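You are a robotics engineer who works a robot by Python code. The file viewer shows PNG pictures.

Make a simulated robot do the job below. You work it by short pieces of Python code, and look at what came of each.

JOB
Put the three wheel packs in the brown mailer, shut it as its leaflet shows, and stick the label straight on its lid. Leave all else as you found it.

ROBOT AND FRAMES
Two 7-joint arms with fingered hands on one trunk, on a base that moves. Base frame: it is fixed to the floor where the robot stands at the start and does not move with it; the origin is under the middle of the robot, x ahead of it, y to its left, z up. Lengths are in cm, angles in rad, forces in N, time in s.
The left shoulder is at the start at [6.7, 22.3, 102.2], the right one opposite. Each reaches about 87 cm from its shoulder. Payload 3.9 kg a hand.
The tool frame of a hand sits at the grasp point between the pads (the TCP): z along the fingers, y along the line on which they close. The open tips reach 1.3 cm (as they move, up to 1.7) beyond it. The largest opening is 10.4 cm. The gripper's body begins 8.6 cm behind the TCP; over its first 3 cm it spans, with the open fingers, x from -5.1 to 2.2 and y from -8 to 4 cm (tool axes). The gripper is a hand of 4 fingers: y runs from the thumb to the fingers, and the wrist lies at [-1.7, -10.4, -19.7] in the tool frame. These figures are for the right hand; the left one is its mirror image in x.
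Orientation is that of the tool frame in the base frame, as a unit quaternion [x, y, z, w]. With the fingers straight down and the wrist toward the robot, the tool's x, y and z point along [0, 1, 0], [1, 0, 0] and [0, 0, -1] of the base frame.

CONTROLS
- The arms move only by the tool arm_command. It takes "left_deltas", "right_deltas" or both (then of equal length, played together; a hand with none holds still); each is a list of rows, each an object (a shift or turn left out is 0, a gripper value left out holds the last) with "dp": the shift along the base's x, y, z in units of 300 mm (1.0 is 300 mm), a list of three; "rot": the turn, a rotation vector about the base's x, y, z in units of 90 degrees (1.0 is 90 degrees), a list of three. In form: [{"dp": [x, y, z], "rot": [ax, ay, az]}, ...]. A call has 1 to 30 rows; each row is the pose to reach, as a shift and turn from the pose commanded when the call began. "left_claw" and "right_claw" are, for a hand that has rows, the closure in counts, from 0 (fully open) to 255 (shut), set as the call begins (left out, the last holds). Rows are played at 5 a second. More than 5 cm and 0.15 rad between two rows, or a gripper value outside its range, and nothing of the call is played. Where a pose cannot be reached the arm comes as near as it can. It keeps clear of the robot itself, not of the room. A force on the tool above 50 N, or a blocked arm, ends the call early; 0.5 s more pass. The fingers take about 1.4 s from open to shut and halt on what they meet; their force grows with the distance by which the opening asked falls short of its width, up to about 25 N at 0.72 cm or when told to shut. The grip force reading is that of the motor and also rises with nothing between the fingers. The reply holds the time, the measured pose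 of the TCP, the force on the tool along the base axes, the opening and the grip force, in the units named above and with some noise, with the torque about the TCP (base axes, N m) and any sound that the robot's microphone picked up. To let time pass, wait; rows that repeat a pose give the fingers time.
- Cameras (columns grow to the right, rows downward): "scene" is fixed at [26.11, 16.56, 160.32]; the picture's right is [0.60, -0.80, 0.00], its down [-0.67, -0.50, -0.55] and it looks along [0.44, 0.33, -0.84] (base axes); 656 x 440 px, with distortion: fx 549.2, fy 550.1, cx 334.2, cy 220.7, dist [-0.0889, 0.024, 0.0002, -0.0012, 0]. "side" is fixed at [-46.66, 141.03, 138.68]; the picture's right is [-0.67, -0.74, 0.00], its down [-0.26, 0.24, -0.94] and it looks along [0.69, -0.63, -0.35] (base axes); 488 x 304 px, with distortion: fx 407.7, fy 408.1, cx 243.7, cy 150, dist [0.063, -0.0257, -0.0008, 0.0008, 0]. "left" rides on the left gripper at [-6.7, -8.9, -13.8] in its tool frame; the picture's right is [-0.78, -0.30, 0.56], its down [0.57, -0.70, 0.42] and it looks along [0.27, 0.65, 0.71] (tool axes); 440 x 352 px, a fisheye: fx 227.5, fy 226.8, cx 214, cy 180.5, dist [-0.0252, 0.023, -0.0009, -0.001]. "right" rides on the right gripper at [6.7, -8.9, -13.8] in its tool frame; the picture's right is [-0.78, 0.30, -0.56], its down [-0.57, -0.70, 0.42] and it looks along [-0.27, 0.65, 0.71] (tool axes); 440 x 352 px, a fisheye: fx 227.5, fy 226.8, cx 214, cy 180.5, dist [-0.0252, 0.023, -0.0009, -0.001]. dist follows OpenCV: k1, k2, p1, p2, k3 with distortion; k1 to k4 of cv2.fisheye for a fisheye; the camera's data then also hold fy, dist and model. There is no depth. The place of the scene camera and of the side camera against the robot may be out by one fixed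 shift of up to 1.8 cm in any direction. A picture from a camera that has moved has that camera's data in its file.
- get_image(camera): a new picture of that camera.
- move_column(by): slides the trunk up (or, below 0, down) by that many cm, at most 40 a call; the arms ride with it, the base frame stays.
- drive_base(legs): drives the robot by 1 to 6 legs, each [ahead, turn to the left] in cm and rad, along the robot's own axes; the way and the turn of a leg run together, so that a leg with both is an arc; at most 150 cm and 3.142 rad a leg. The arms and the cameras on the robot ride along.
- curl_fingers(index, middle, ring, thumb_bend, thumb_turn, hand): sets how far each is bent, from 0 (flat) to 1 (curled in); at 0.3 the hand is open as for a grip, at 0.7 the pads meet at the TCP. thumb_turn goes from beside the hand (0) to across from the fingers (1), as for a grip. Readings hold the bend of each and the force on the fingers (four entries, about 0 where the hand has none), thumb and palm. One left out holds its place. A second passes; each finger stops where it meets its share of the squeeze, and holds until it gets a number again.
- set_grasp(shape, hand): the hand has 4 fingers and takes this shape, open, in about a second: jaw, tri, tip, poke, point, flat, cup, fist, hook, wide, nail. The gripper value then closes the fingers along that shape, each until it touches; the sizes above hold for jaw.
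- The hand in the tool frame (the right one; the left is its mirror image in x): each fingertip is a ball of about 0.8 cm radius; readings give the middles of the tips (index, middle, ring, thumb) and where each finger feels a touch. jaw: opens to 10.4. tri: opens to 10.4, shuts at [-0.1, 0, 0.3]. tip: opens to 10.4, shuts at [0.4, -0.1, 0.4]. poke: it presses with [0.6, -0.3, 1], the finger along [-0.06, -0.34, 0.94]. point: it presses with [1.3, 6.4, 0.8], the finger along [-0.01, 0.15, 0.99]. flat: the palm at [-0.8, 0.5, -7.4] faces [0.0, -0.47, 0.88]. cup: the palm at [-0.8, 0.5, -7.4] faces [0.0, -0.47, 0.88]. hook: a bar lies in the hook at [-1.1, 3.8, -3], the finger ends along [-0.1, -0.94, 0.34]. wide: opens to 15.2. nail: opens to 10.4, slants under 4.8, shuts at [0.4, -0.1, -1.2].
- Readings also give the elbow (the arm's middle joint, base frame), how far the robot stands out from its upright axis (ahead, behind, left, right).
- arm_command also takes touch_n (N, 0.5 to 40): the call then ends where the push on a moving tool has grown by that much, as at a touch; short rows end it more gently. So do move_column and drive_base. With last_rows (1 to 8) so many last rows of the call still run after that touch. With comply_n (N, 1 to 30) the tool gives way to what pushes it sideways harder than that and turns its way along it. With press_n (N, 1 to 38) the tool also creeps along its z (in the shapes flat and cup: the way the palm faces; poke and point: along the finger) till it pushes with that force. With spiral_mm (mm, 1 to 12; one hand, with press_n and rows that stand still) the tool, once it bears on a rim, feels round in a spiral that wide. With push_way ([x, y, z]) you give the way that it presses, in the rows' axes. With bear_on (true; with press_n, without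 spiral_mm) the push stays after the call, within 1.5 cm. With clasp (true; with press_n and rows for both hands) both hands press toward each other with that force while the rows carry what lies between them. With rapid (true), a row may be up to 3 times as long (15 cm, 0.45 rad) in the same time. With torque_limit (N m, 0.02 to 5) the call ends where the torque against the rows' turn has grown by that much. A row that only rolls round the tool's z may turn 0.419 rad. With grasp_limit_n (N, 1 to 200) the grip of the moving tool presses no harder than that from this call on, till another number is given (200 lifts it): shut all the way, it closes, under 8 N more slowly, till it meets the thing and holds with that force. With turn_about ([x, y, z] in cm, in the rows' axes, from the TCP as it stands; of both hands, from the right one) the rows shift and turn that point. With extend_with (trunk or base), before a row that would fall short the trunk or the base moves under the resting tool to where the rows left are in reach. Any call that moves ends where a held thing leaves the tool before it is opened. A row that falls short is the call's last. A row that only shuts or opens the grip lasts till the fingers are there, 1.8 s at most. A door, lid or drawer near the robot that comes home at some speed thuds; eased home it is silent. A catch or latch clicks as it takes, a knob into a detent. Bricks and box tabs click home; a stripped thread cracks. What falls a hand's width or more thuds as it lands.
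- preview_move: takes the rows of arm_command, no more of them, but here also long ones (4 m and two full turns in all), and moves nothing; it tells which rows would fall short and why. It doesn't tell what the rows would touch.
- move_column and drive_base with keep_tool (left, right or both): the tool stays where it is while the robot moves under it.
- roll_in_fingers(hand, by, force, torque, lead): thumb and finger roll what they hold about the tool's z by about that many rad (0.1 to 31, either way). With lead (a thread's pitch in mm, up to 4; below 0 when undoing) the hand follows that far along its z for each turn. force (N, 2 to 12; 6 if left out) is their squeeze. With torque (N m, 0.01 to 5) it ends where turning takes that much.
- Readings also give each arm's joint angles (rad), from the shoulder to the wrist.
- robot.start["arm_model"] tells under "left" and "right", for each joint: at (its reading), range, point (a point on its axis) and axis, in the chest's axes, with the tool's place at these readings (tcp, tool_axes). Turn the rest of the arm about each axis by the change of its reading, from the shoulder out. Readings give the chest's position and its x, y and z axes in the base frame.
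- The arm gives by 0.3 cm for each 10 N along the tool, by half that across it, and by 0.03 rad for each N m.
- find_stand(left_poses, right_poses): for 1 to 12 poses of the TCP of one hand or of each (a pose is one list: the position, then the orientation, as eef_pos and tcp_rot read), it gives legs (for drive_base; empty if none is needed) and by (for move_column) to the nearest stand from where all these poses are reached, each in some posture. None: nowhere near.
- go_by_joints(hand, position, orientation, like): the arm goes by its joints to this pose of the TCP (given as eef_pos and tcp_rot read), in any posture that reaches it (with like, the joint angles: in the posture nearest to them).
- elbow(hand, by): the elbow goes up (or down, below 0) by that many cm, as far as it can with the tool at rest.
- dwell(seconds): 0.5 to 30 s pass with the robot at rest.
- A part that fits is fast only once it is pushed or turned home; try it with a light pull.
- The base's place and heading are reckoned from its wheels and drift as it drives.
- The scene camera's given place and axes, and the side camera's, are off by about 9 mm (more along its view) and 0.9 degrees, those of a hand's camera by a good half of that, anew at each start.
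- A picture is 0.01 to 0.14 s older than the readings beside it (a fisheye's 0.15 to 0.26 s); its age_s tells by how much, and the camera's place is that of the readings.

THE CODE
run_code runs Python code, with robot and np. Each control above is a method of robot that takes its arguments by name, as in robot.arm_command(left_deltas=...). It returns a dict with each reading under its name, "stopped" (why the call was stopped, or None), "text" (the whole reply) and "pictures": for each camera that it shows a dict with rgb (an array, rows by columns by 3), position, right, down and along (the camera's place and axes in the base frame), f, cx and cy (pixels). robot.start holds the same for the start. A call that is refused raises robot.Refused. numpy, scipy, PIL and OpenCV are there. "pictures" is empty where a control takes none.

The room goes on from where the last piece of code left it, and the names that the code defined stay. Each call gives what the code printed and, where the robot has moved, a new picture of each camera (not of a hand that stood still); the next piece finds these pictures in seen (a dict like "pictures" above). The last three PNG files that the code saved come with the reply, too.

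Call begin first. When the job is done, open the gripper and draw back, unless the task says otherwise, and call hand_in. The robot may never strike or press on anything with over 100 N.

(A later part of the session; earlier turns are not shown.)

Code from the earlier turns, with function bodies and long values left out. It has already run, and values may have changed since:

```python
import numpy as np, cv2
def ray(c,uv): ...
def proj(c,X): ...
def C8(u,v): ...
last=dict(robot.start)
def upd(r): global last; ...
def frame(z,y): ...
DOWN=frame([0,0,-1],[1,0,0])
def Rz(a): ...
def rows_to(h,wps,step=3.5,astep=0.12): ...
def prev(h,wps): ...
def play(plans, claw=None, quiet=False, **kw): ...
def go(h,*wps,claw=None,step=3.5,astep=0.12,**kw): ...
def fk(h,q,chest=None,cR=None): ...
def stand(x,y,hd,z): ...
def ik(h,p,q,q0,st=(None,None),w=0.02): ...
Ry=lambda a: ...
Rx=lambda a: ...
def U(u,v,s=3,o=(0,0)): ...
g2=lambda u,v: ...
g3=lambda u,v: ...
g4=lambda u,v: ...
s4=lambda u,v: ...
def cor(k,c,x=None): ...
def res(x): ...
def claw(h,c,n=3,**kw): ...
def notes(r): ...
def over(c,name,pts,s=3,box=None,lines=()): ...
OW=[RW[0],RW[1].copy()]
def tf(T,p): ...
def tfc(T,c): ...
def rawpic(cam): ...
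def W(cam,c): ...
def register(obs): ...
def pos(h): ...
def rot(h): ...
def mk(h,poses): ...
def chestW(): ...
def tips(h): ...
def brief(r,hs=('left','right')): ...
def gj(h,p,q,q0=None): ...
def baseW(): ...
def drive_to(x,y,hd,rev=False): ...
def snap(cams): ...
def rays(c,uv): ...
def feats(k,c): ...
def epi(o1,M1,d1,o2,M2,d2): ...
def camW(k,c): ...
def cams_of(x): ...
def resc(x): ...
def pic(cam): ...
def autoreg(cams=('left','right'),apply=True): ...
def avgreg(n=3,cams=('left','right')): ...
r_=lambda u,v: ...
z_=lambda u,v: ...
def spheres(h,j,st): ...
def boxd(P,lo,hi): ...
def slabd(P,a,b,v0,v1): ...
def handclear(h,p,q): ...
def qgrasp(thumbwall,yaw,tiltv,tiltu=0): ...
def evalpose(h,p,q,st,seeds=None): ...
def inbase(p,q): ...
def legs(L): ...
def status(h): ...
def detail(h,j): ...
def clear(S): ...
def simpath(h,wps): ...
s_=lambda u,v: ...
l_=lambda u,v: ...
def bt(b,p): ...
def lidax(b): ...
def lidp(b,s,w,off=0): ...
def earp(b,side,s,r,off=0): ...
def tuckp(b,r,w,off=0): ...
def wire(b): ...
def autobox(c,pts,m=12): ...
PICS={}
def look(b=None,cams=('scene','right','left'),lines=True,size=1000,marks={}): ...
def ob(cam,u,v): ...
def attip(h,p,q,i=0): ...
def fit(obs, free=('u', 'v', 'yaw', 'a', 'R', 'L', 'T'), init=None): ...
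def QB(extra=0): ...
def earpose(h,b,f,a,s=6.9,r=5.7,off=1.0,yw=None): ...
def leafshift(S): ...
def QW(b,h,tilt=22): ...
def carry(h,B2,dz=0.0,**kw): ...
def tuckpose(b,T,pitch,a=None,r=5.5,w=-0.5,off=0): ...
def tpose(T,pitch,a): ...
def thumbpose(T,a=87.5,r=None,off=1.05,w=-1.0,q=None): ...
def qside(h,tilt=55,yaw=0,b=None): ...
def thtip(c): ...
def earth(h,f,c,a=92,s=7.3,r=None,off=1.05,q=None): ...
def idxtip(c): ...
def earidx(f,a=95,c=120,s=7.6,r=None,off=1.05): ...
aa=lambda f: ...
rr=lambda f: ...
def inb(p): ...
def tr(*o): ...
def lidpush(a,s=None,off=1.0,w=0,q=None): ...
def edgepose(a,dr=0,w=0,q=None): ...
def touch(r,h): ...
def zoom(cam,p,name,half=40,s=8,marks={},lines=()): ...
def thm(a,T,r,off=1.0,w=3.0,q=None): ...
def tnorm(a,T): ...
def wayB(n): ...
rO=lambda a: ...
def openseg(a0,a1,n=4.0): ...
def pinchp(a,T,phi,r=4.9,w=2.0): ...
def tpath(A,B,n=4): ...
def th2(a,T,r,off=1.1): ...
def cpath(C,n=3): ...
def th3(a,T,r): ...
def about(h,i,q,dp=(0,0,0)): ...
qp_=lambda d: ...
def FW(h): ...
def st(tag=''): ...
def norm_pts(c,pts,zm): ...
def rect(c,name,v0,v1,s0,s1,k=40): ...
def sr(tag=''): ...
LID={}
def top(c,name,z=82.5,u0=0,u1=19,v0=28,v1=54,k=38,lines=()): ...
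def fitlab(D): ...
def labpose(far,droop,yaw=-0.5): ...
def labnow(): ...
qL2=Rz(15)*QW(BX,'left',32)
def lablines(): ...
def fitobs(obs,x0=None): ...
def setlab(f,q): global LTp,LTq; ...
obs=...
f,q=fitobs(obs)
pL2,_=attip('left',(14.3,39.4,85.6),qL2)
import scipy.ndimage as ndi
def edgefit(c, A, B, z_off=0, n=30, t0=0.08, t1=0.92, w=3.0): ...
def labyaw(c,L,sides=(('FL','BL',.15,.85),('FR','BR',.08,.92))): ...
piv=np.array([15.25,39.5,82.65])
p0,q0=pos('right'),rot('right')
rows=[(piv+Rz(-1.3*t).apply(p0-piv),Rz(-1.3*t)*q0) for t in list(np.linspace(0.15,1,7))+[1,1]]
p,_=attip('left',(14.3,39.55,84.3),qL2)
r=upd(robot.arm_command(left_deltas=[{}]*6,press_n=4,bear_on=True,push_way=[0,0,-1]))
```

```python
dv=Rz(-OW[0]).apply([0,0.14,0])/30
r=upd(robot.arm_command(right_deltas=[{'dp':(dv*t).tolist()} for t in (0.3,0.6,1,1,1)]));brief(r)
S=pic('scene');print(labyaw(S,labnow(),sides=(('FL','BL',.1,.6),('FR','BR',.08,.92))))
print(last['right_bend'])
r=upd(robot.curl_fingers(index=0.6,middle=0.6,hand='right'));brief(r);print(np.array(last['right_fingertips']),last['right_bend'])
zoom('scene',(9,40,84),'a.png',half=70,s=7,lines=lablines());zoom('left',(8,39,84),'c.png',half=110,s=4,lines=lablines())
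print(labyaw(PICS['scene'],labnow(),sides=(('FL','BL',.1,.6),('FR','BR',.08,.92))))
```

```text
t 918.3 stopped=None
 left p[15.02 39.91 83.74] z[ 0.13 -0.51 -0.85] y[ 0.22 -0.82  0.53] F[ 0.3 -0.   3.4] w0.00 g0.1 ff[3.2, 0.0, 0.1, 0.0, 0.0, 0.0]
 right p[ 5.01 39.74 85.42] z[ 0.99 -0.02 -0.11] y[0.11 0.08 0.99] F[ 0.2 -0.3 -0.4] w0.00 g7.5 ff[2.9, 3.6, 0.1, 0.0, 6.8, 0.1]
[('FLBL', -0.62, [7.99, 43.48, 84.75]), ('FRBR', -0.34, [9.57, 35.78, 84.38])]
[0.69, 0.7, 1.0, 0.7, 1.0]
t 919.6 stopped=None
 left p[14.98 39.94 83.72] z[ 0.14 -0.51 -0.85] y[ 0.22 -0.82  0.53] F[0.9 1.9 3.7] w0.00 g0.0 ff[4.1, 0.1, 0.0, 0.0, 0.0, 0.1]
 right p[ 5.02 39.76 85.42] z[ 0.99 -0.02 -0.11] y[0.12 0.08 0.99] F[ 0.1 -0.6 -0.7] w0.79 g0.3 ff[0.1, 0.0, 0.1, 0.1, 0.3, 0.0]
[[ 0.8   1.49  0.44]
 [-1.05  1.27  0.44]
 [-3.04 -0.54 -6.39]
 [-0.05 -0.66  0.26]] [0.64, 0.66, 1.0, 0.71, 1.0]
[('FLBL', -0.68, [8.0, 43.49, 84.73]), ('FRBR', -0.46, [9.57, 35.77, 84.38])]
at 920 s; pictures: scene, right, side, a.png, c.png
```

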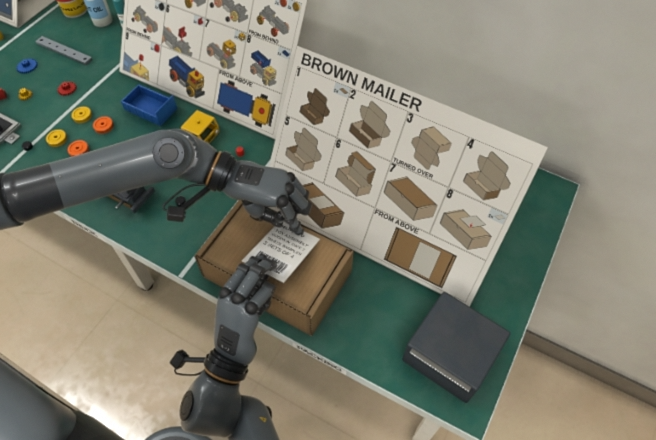

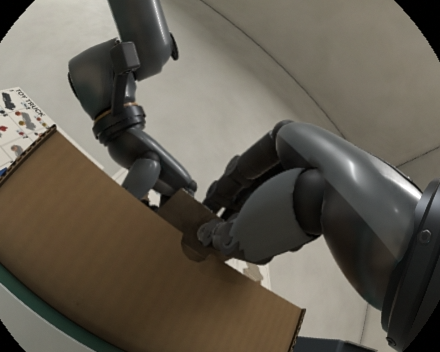

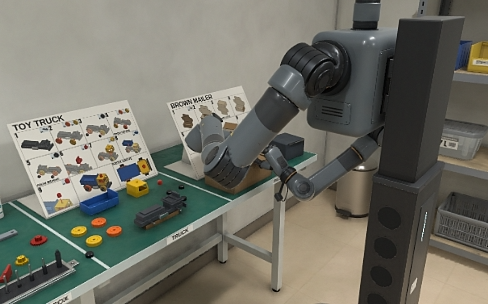

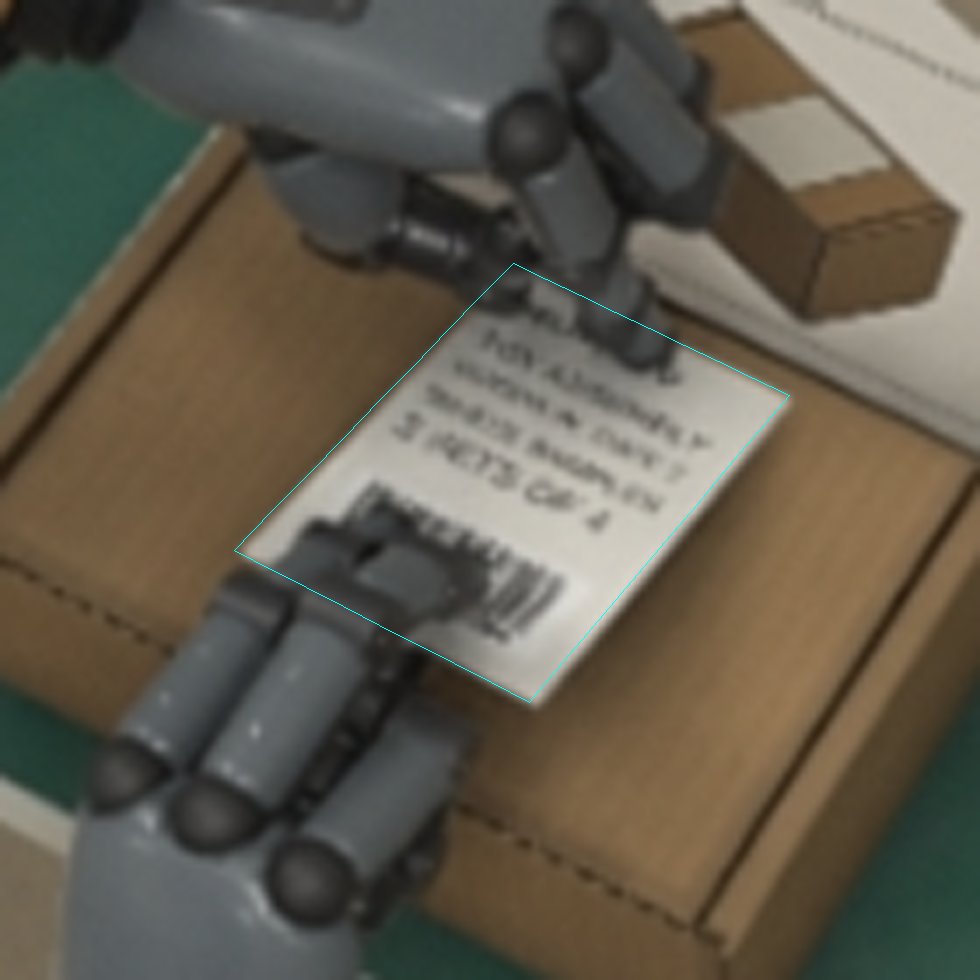

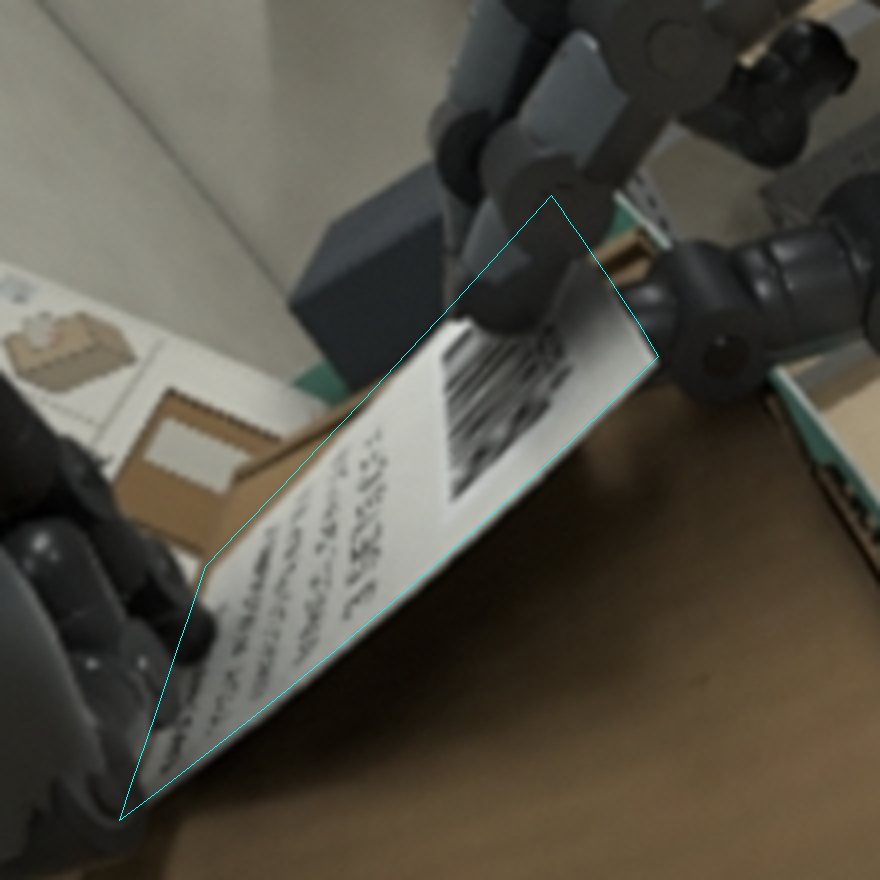

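```python
db=Rz(-OW[0]).apply(Rz(-0.5).apply([-1,0,0]))/30
rows=[{'dp':(db*min(4.5,0.22*i+0.004*i*i)).tolist()} for i in range(1,19)]
r=upd(robot.arm_command(right_deltas=rows));brief(r);notes(r)
r=upd(robot.dwell(seconds=1.0));brief(r);print(tips('left')[0])
zoom('scene',(9,40,84),'a.png',half=70,s=7);zoom('left',(8,39,84),'c.png',half=110,s=4)
im=top(PICS['scene'],'b.png',z=82.6,lines=[[LID[k] for k in ('FL','BL','BR','FR','FL')]])
```

```text
t 923.3 stopped=None
 left p[15.02 39.63 83.36] z[ 0.13 -0.51 -0.85] y[ 0.22 -0.82  0.53] F[-0.2 -0.6  3.9] w0.00 g0.0 ff[3.5, 0.0, 0.0, 0.1, 0.0, 0.0]
 right p[ 0.47 39.6  85.21] z[ 0.99 -0.02 -0.11] y[0.11 0.07 0.99] F[-0.2  0.3  0.5] w1.61 g0.0 ff[0.0, 0.0, 0.1, 0.0, 0.0, 0.0]
   > right joints allow a turn about the tool's z of: [1.047, -1.571]
t 924.3 stopped=None
 left p[15.02 39.65 83.35] z[ 0.13 -0.51 -0.85] y[ 0.22 -0.82  0.53] F[ 0.2 -0.5  3.9] w0.00 g0.1 ff[3.3, 0.1, 0.0, 0.1, 0.0, 0.1]
 right p[ 0.47 39.62 85.21] z[ 0.99 -0.01 -0.11] y[0.11 0.08 0.99] F[ 0.4 -1.1  0.1] w1.61 g0.1 ff[0.0, 0.0, 0.1, 0.1, 0.0, 0.0]
[14.44 39.09 83.1 ]
at 924 s; pictures: scene, right, left, side, a.png, c.png, b.png
```

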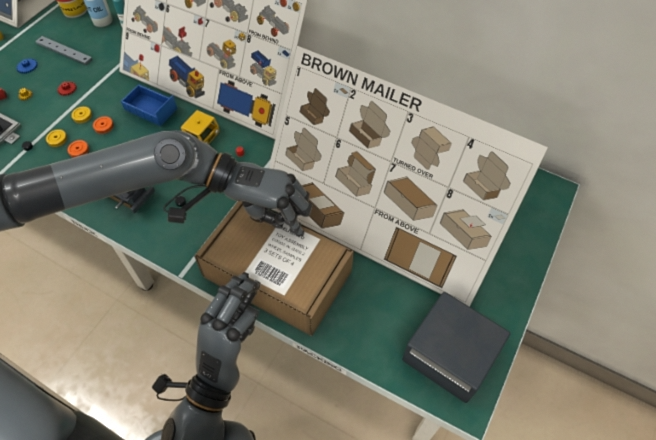

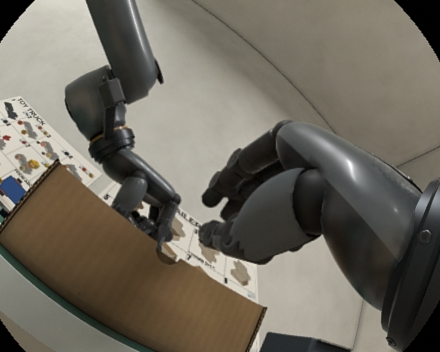

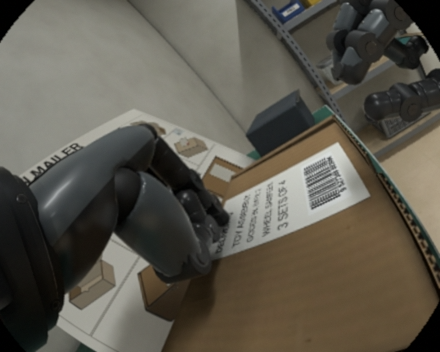

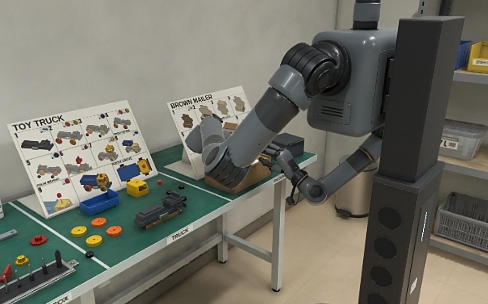

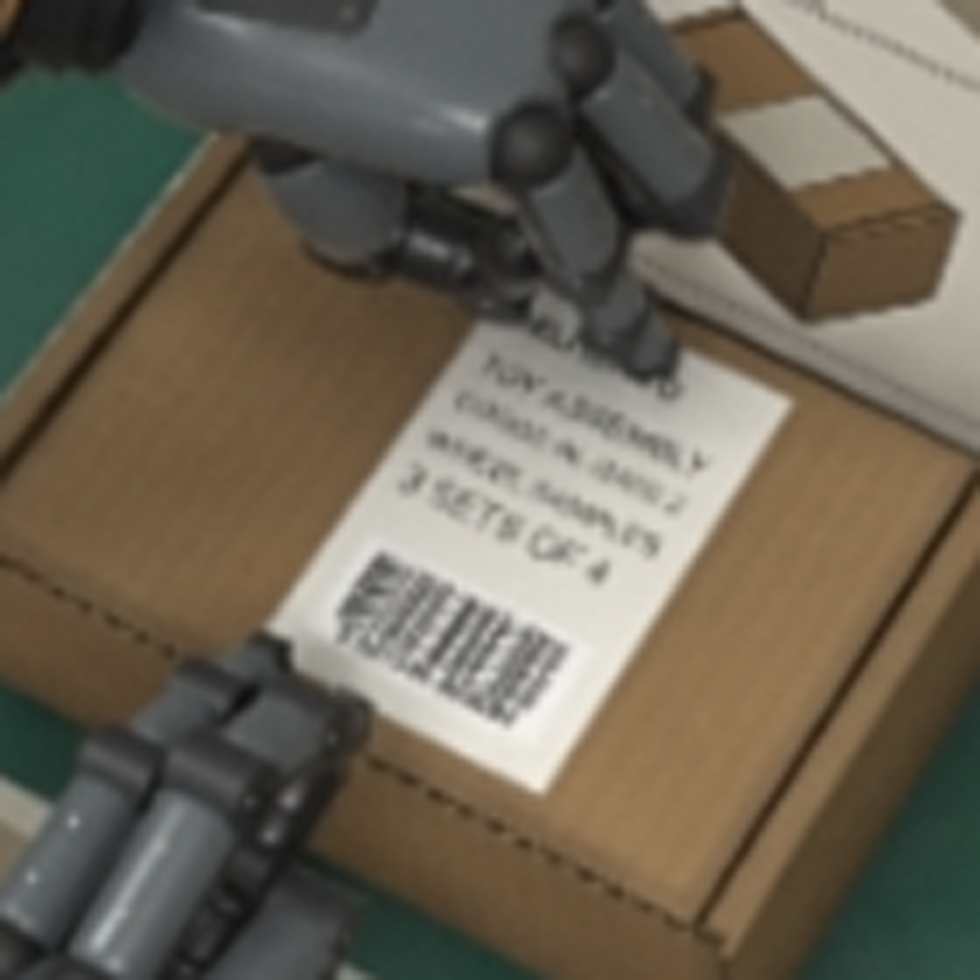

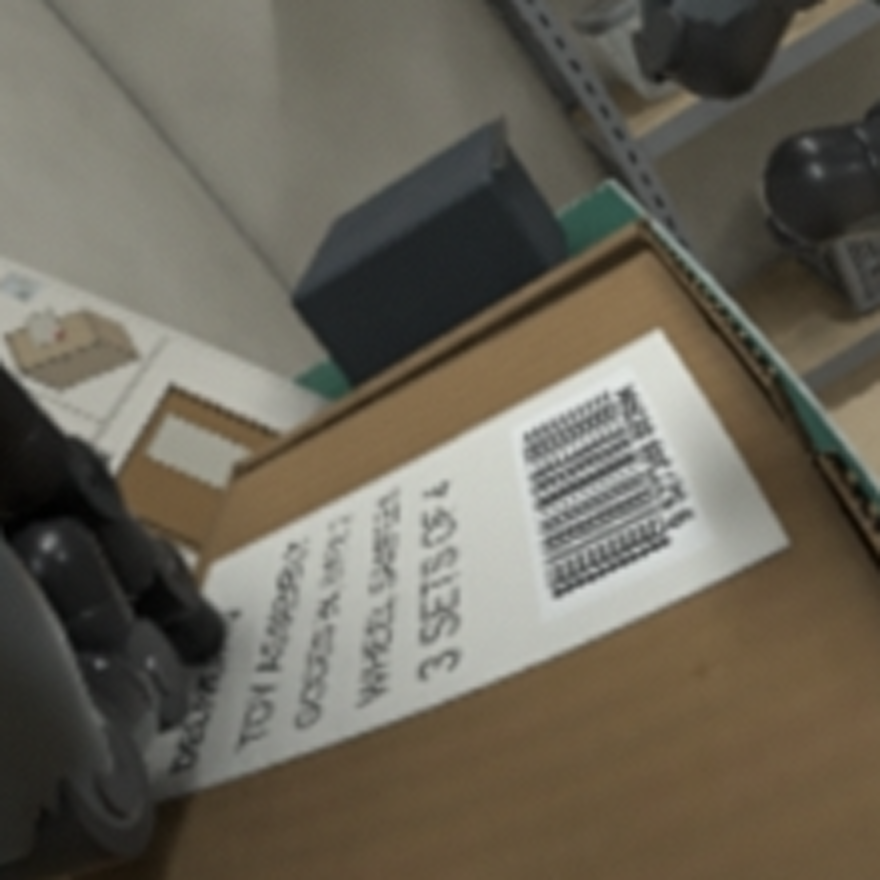

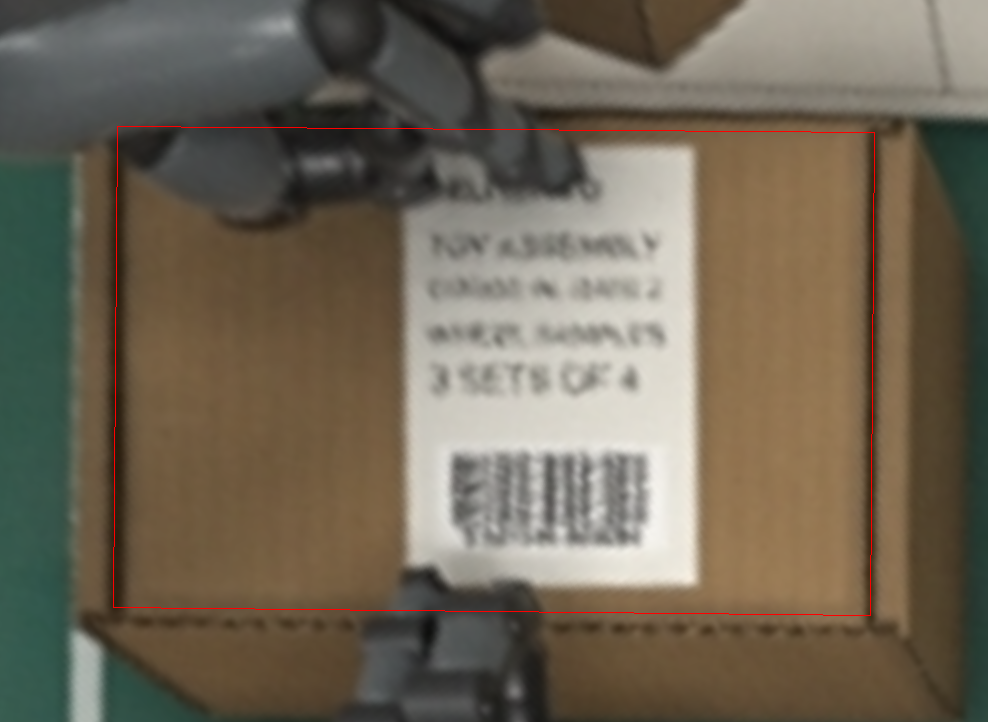

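```python
r=go('right',(pos('right')+[-3,-1,0.5],None),((-4,30,88),Ry(-65)*DOWN))
r=upd(robot.arm_command(left_deltas=[{}]*12,press_n=10,push_way=[0,0,-1]));brief(r,['left']);print(tips('left')[0]);notes(r)
def lift(h,dz=1.6):
    return upd(robot.arm_command(**{h+'_deltas':[{'dp':[0,0,dz*t/30]} for t in (0.2,0.45,0.75,1,1)]}))
def pressat(u,v,F=10,n=12,h='left',q=None):
    q=qL2 if q is None else q
    p,_=attip(h,(u,v,84.4),q);r=go(h,(p,q),(p,q),step=1.5,quiet=True)
    r=upd(robot.arm_command(**{h+'_deltas':[{'dp':[0,0,-0.2*i/30]} for i in range(1,9)]},touch_n=2));z1=tips(h)[0][2]
    r=upd(robot.arm_command(**{h+'_deltas':[{}]*n},press_n=F,push_way=[0,0,-1]))
    print('press',tips(h)[0],'touch z %.2f'%z1,FW(h),last[h+'_finger forces'],r['stopped'],[l for l in r['text'].split('\n') if 'sound' in l.lower() or 'hear' in l.lower()])
    lift(h)
lift('left')
pressat(9.5,39.6)
zoom('scene',(9,40,84),'a.png',half=70,s=7);zoom('left',(8,39,84),'c.png',half=110,s=4)
im=top(PICS['scene'],'b.png',z=82.6,lines=[[LID[k] for k in ('FL','BL','BR','FR','FL')]])
```

```text
t 925.8 stopped=None
 right p[-3.95 30.38 88.55] z[ 0.91 -0.   -0.42] y[0.42 0.   0.91] F[0.3 0.6 0.2] w1.61 g0.0 ff[0.0, 0.0, 0.0, 0.0, 0.0, 0.1]
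  !! right off by 0.67 cm 0.002 rad
t 928.5 stopped=None
 left p[14.96 39.82 83.29] z[ 0.13 -0.51 -0.85] y[ 0.22 -0.82  0.53] F[-1.1  0.9 11. ] w0.00 g0.1 ff[11.1, 0.1, 0.1, 0.1, 0.0, 0.1]
[14.38 39.26 83.04]
   > left joints allow a turn about the tool's z of: [2.967, -1.222]
press [ 9.45 39.49 83.  ] touch z 83.01 [-0.6  1.  11.2] [11.4, 0.0, 0.0, 0.0, 0.1, 0.1] None []
at 937 s; pictures: scene, right, left, side, a.png, c.png, b.png
```

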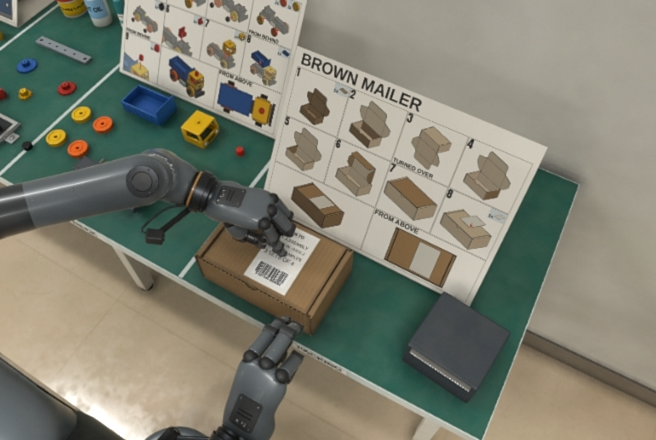

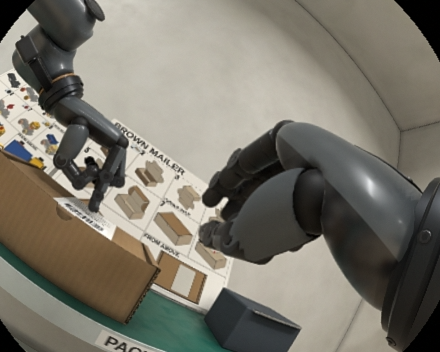

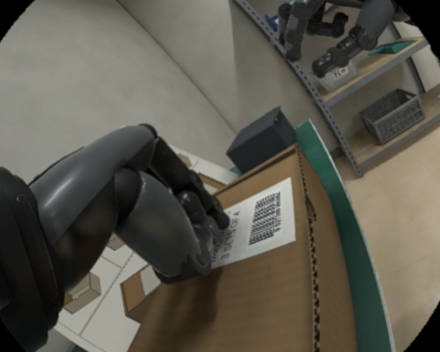

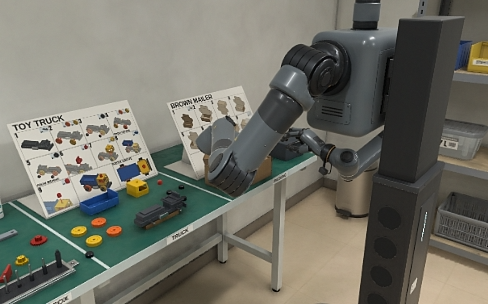

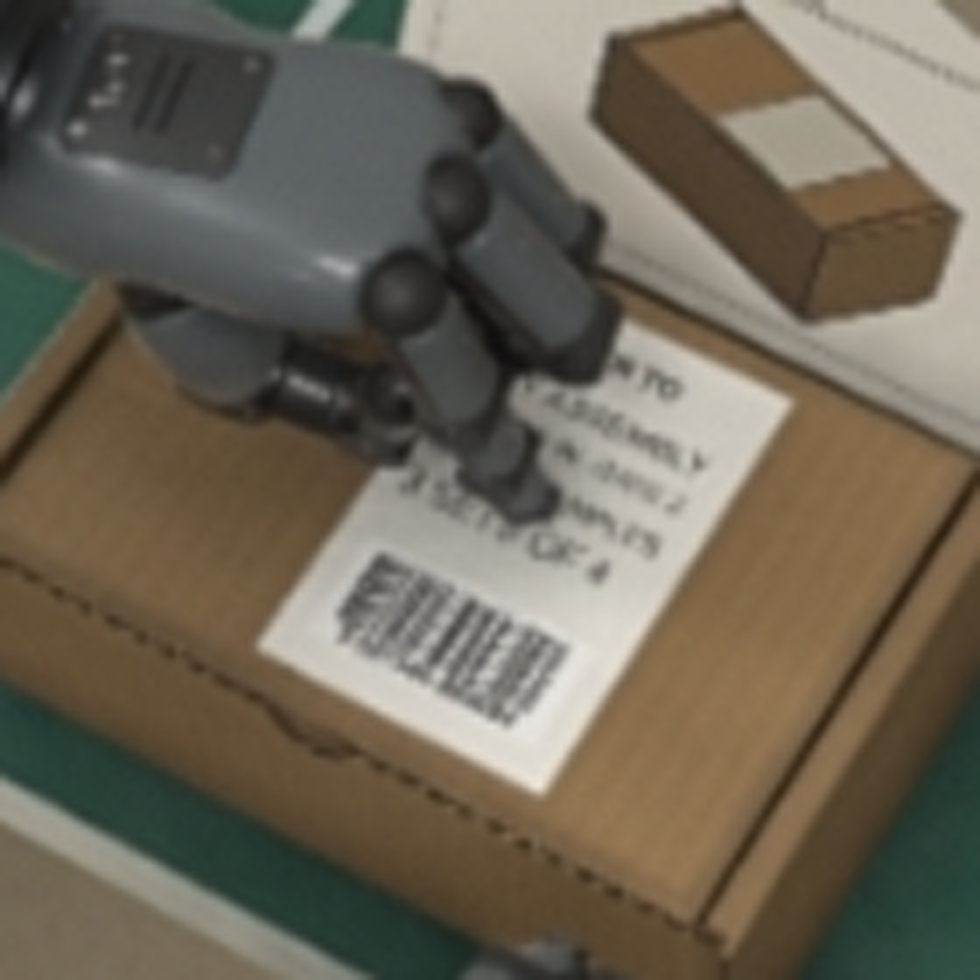

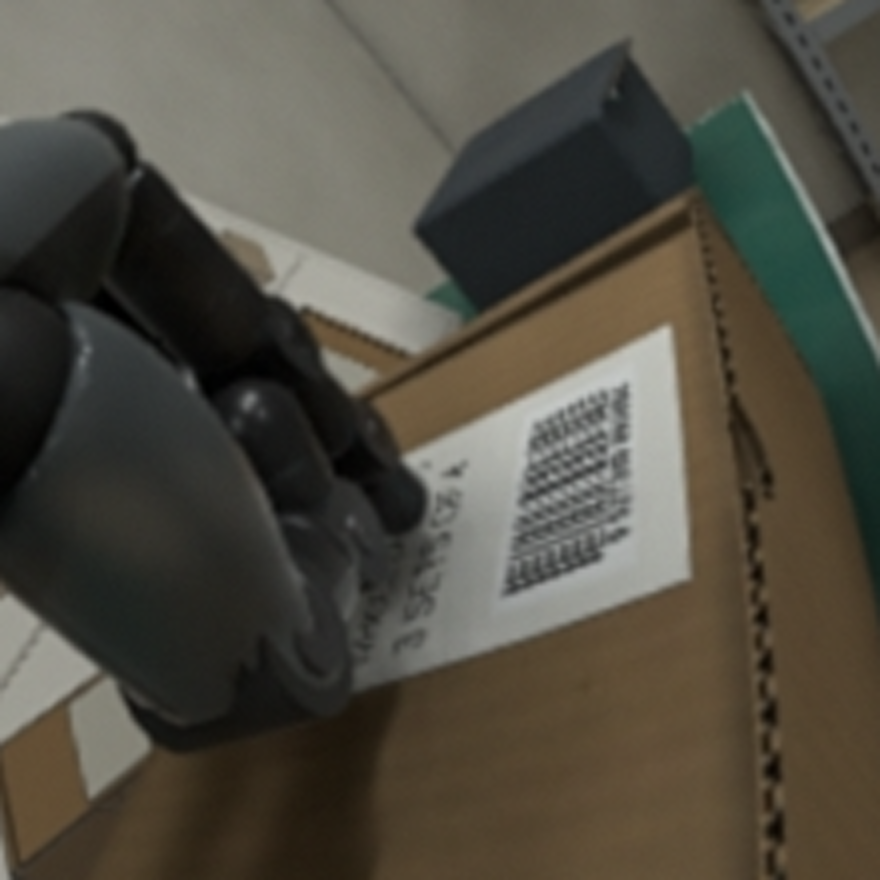

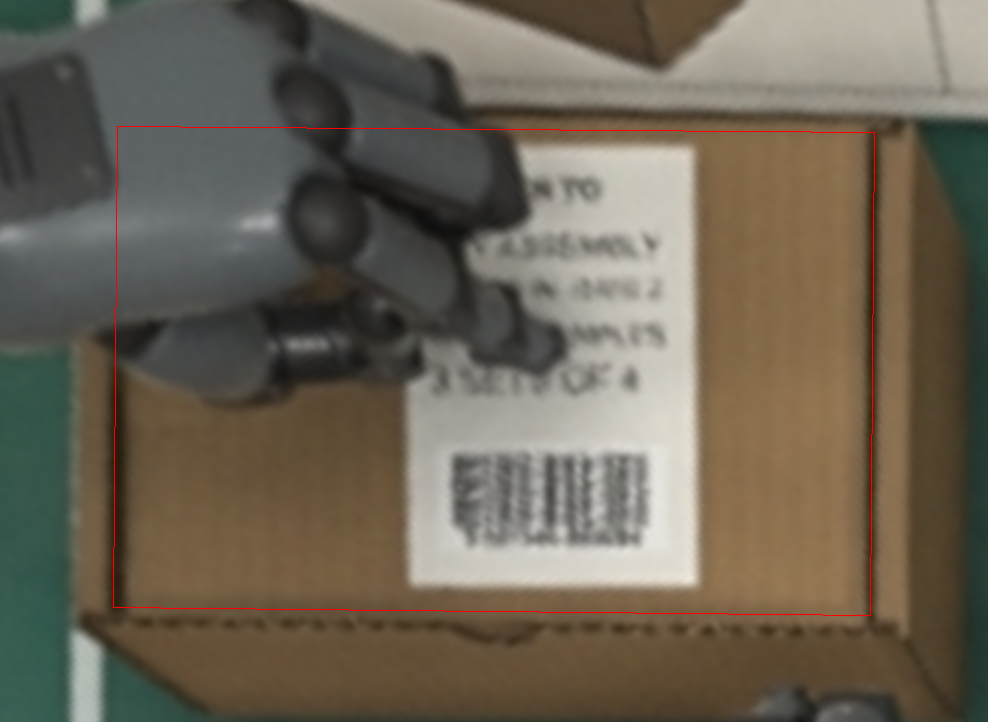

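```python
r=go('right',((-5,24,89),Ry(-55)*DOWN),quiet=True)
for u,v in [(9.5,42.2),(5.0,42.2),(5.0,39.5),(5.0,36.9),(9.5,36.9),(14.0,36.9),(14.0,42.2)]:
    pressat(u,v,F=10,n=9)
r=go('left',(pos('left')+[0,3,3],qL2),((12,56,90),qL2))
zoom('scene',(9,40,84),'a.png',half=84,s=6);zoom('left',(8,41,82),'c.png',half=90,s=5)
im=top(PICS['scene'],'b.png',z=82.6,lines=[[LID[k] for k in ('FL','BL','BR','FR','FL')]])
```

```text
press [ 9.66 42.26 82.85] touch z 83.05 [-0.6  1.2 10.3] [10.5, 0.0, 0.0, 0.0, 0.1, 0.0] None []
press [ 4.96 42.1  82.8 ] touch z 83.02 [-0.   1.5  9. ] [9.2, 0.0, 0.1, 0.1, 0.0, 0.0] None []
press [ 4.9  39.37 82.82] touch z 83.02 [-0.  -1.   9.8] [9.6, 0.0, 0.0, 0.0, 0.0, 0.1] None []
press [ 4.98 37.1  82.82] touch z 82.92 [0.7 1.3 8.5] [9.0, 0.0, 0.0, 0.0, 0.0, 0.0] None []
press [ 9.5  36.96 82.85] touch z 83.02 [-0.8  1.  11.2] [11.8, 0.1, 0.0, 0.0, 0.0, 0.0] None []
press [14.05 36.71 83.03] touch z 83.08 [0.1 1.2 7.9] [8.7, 0.0, 0.1, 0.0, 0.0, 0.0] None []
press [13.91 42.05 83.12] touch z 83.17 [-0.6  0.9 11.7] [11.0, 0.1, 0.0, 0.1, 0.0, 0.0] None []
t 987.6 stopped=None
 left p[11.86 55.89 89.94] z[ 0.14 -0.52 -0.85] y[ 0.21 -0.82  0.53] F[ 0.2  0.5 -1. ] w0.00 g0.0 ff[0.0, 0.0, 0.0, 0.0, 0.0, 0.0]
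at 988 s; pictures: scene, right, left, side, a.png, c.png, b.png
```

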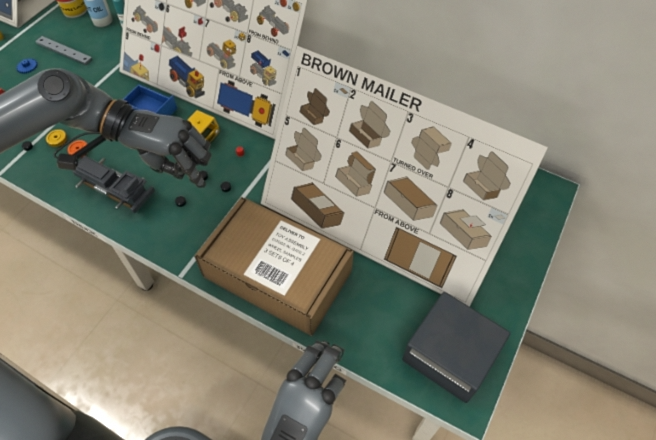

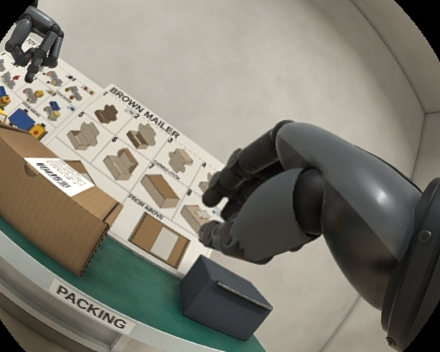

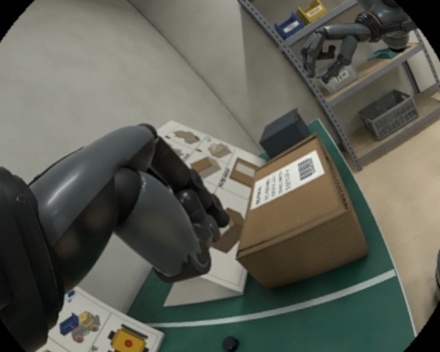

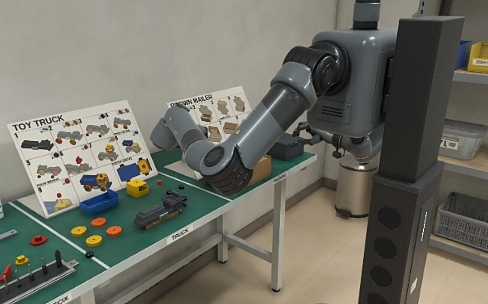

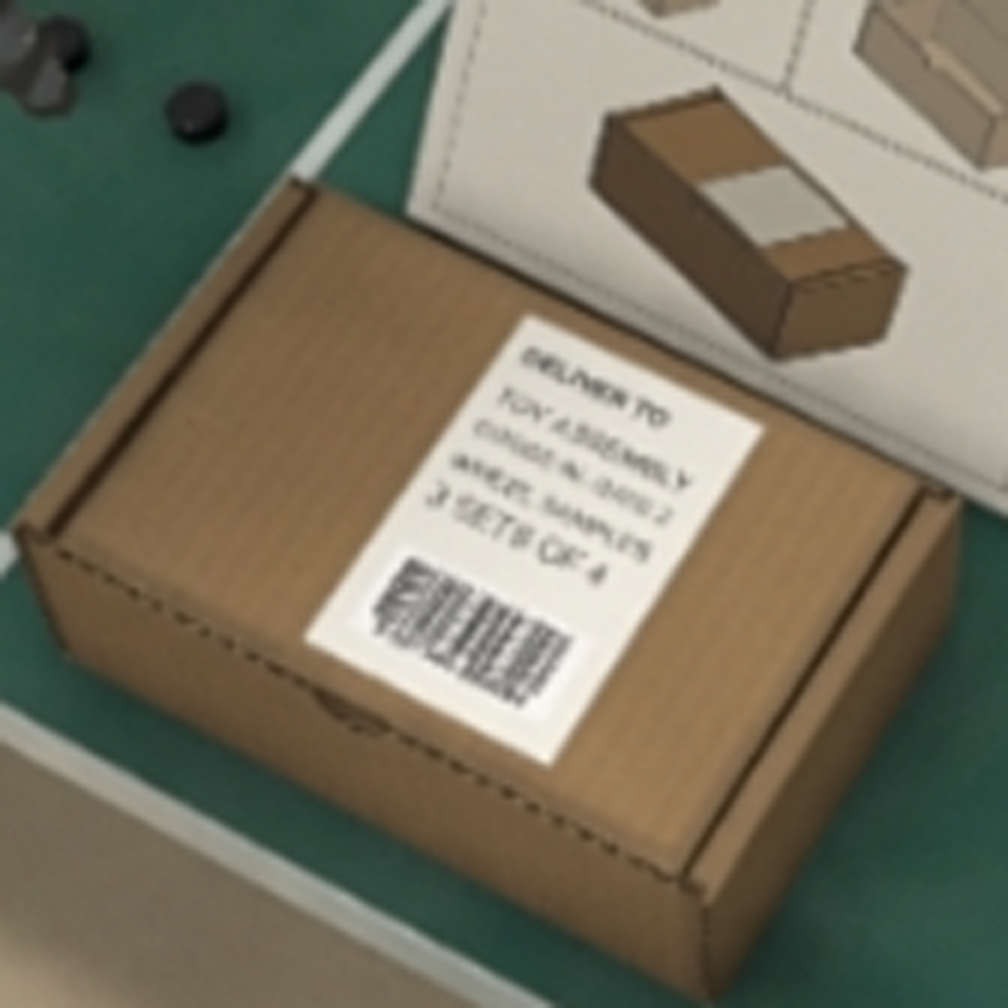

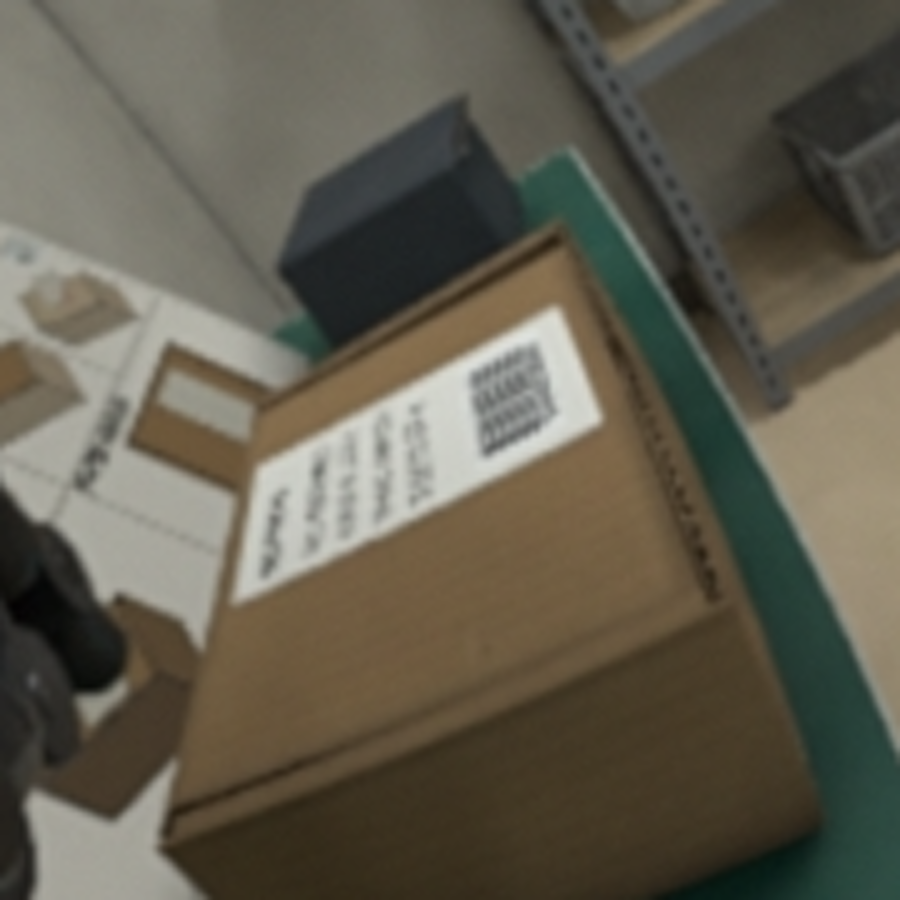

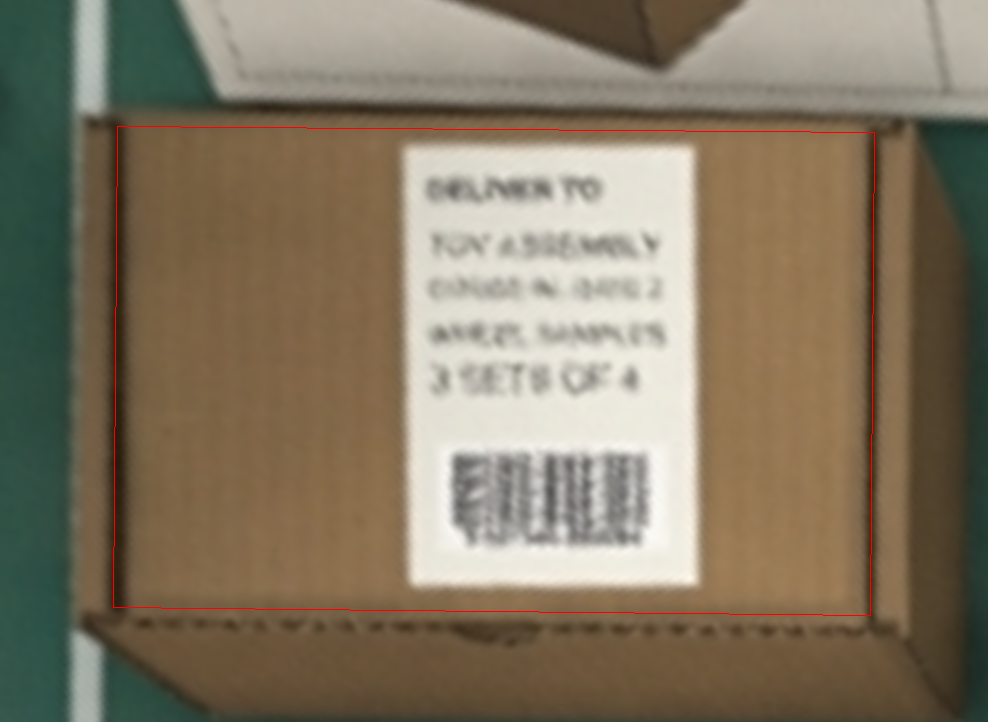

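```python
r=upd(robot.set_grasp(shape='poke',hand='right'))
qR=Rz(20)*Ry(-35)*DOWN
p,_=attip('right',(9.5,33.2,84.4),qR)
prev('right',[((2,28,90),Rz(10)*Ry(-45)*DOWN),(p+[0,0,3],qR),(p,qR)])
r=go('right',((2,28,90),Rz(10)*Ry(-45)*DOWN),(p+[0,0,3],qR));r=go('right',(p,qR),(p,qR),(p,qR),step=1.0);status('right')
r=upd(robot.arm_command(right_deltas=[{'dp':[0,0,-0.2*i/30]} for i in range(1,10)],touch_n=2))
r=upd(robot.arm_command(right_deltas=[{}]*8,press_n=11,bear_on=True,push_way=[0,0,-1]));brief(r,['right']);print(tips('right')[0])
p,_=attip('left',(9.5,42.3,84.4),qL2)
r=go('left',(p+[0,2,2],qL2),(p,qL2),(p,qL2),step=2)
r=upd(robot.arm_command(left_deltas=[{'dp':[0,0,-0.2*i/30]} for i in range(1,9)],touch_n=2))
r=upd(robot.arm_command(left_deltas=[{}]*5,press_n=4,push_way=[0,0,-1]));brief(r);print(tips('left')[0])
zoom('scene',(9,40,84),'a.png',half=84,s=6);T0=top(PICS['scene'],'b.png',z=82.6,lines=[[LID[k] for k in ('FL','BL','BR','FR','FL')]])
```

```text
every row is in reach
right fingertips at the last pose, as now bent (base frame): [[56.0, 40.1, 84.4], [54.0, 37.0, 87.7], [54.1, 35.0, 88.2], [53.4, 39.2, 87.6]]
t 991.0 stopped=None
 right p[ 9.24 32.52 87.54] z[ 0.54  0.2  -0.82] y[0.77 0.28 0.58] F[-1.2  0.3  0.9] w0.00 g0.1 ff[0.0, 0.0, 0.1, 0.0, 0.0, 0.0]
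t 992.3 stopped=None
 right p[ 9.24 32.16 84.59] z[ 0.53  0.19 -0.82] y[0.77 0.28 0.57] F[0.7 0.3 0.3] w0.00 g0.0 ff[0.1, 0.0, 0.0, 0.0, 0.0, 0.0]
right j [ 0.09  1.01 -1.01  2.   -0.99 -0.59  1.83] elbow [-28.  -3. 105.] {'wall': 43.3, 'leaf': 11.1, 'strut': 21.5, 'leaf2': 35.8, 'table': 7.8, 'lid': 4.1, 'printer': 9.7} chest z 122.11
t 996.6 stopped=None
 right p[ 9.39 32.17 83.21] z[ 0.54  0.2  -0.82] y[0.77 0.28 0.58] F[ 0.5 -1.  11.6] w0.00 g0.0 ff[11.1, 0.0, 0.0, 0.0, 0.0, 0.0]
[ 9.4  32.94 83.09]
t 999.0 stopped=None
 left p[10.2  42.79 84.59] z[ 0.13 -0.52 -0.85] y[ 0.21 -0.82  0.53] F[-0.1  0.5 -0.1] w0.00 g0.1 ff[0.0, 0.1, 0.0, 0.0, 0.0, 0.0]
t 1002.8 stopped=None
 left p[10.11 42.47 83.2 ] z[ 0.13 -0.52 -0.85] y[ 0.21 -0.82  0.53] F[-1.  -0.5  2.7] w0.00 g0.1 ff[3.5, 0.1, 0.0, 0.1, 0.0, 0.0]
 right p[ 9.16 32.3  83.13] z[ 0.54  0.2  -0.82] y[0.77 0.28 0.58] F[ 0.1  0.4 10.5] w0.00 g0.1 ff[11.1, 0.0, 0.0, 0.0, 0.1, 0.0]
[ 9.54 42.21 82.96]
at 1003 s; pictures: scene, right, left, side, a.png, b.png
```

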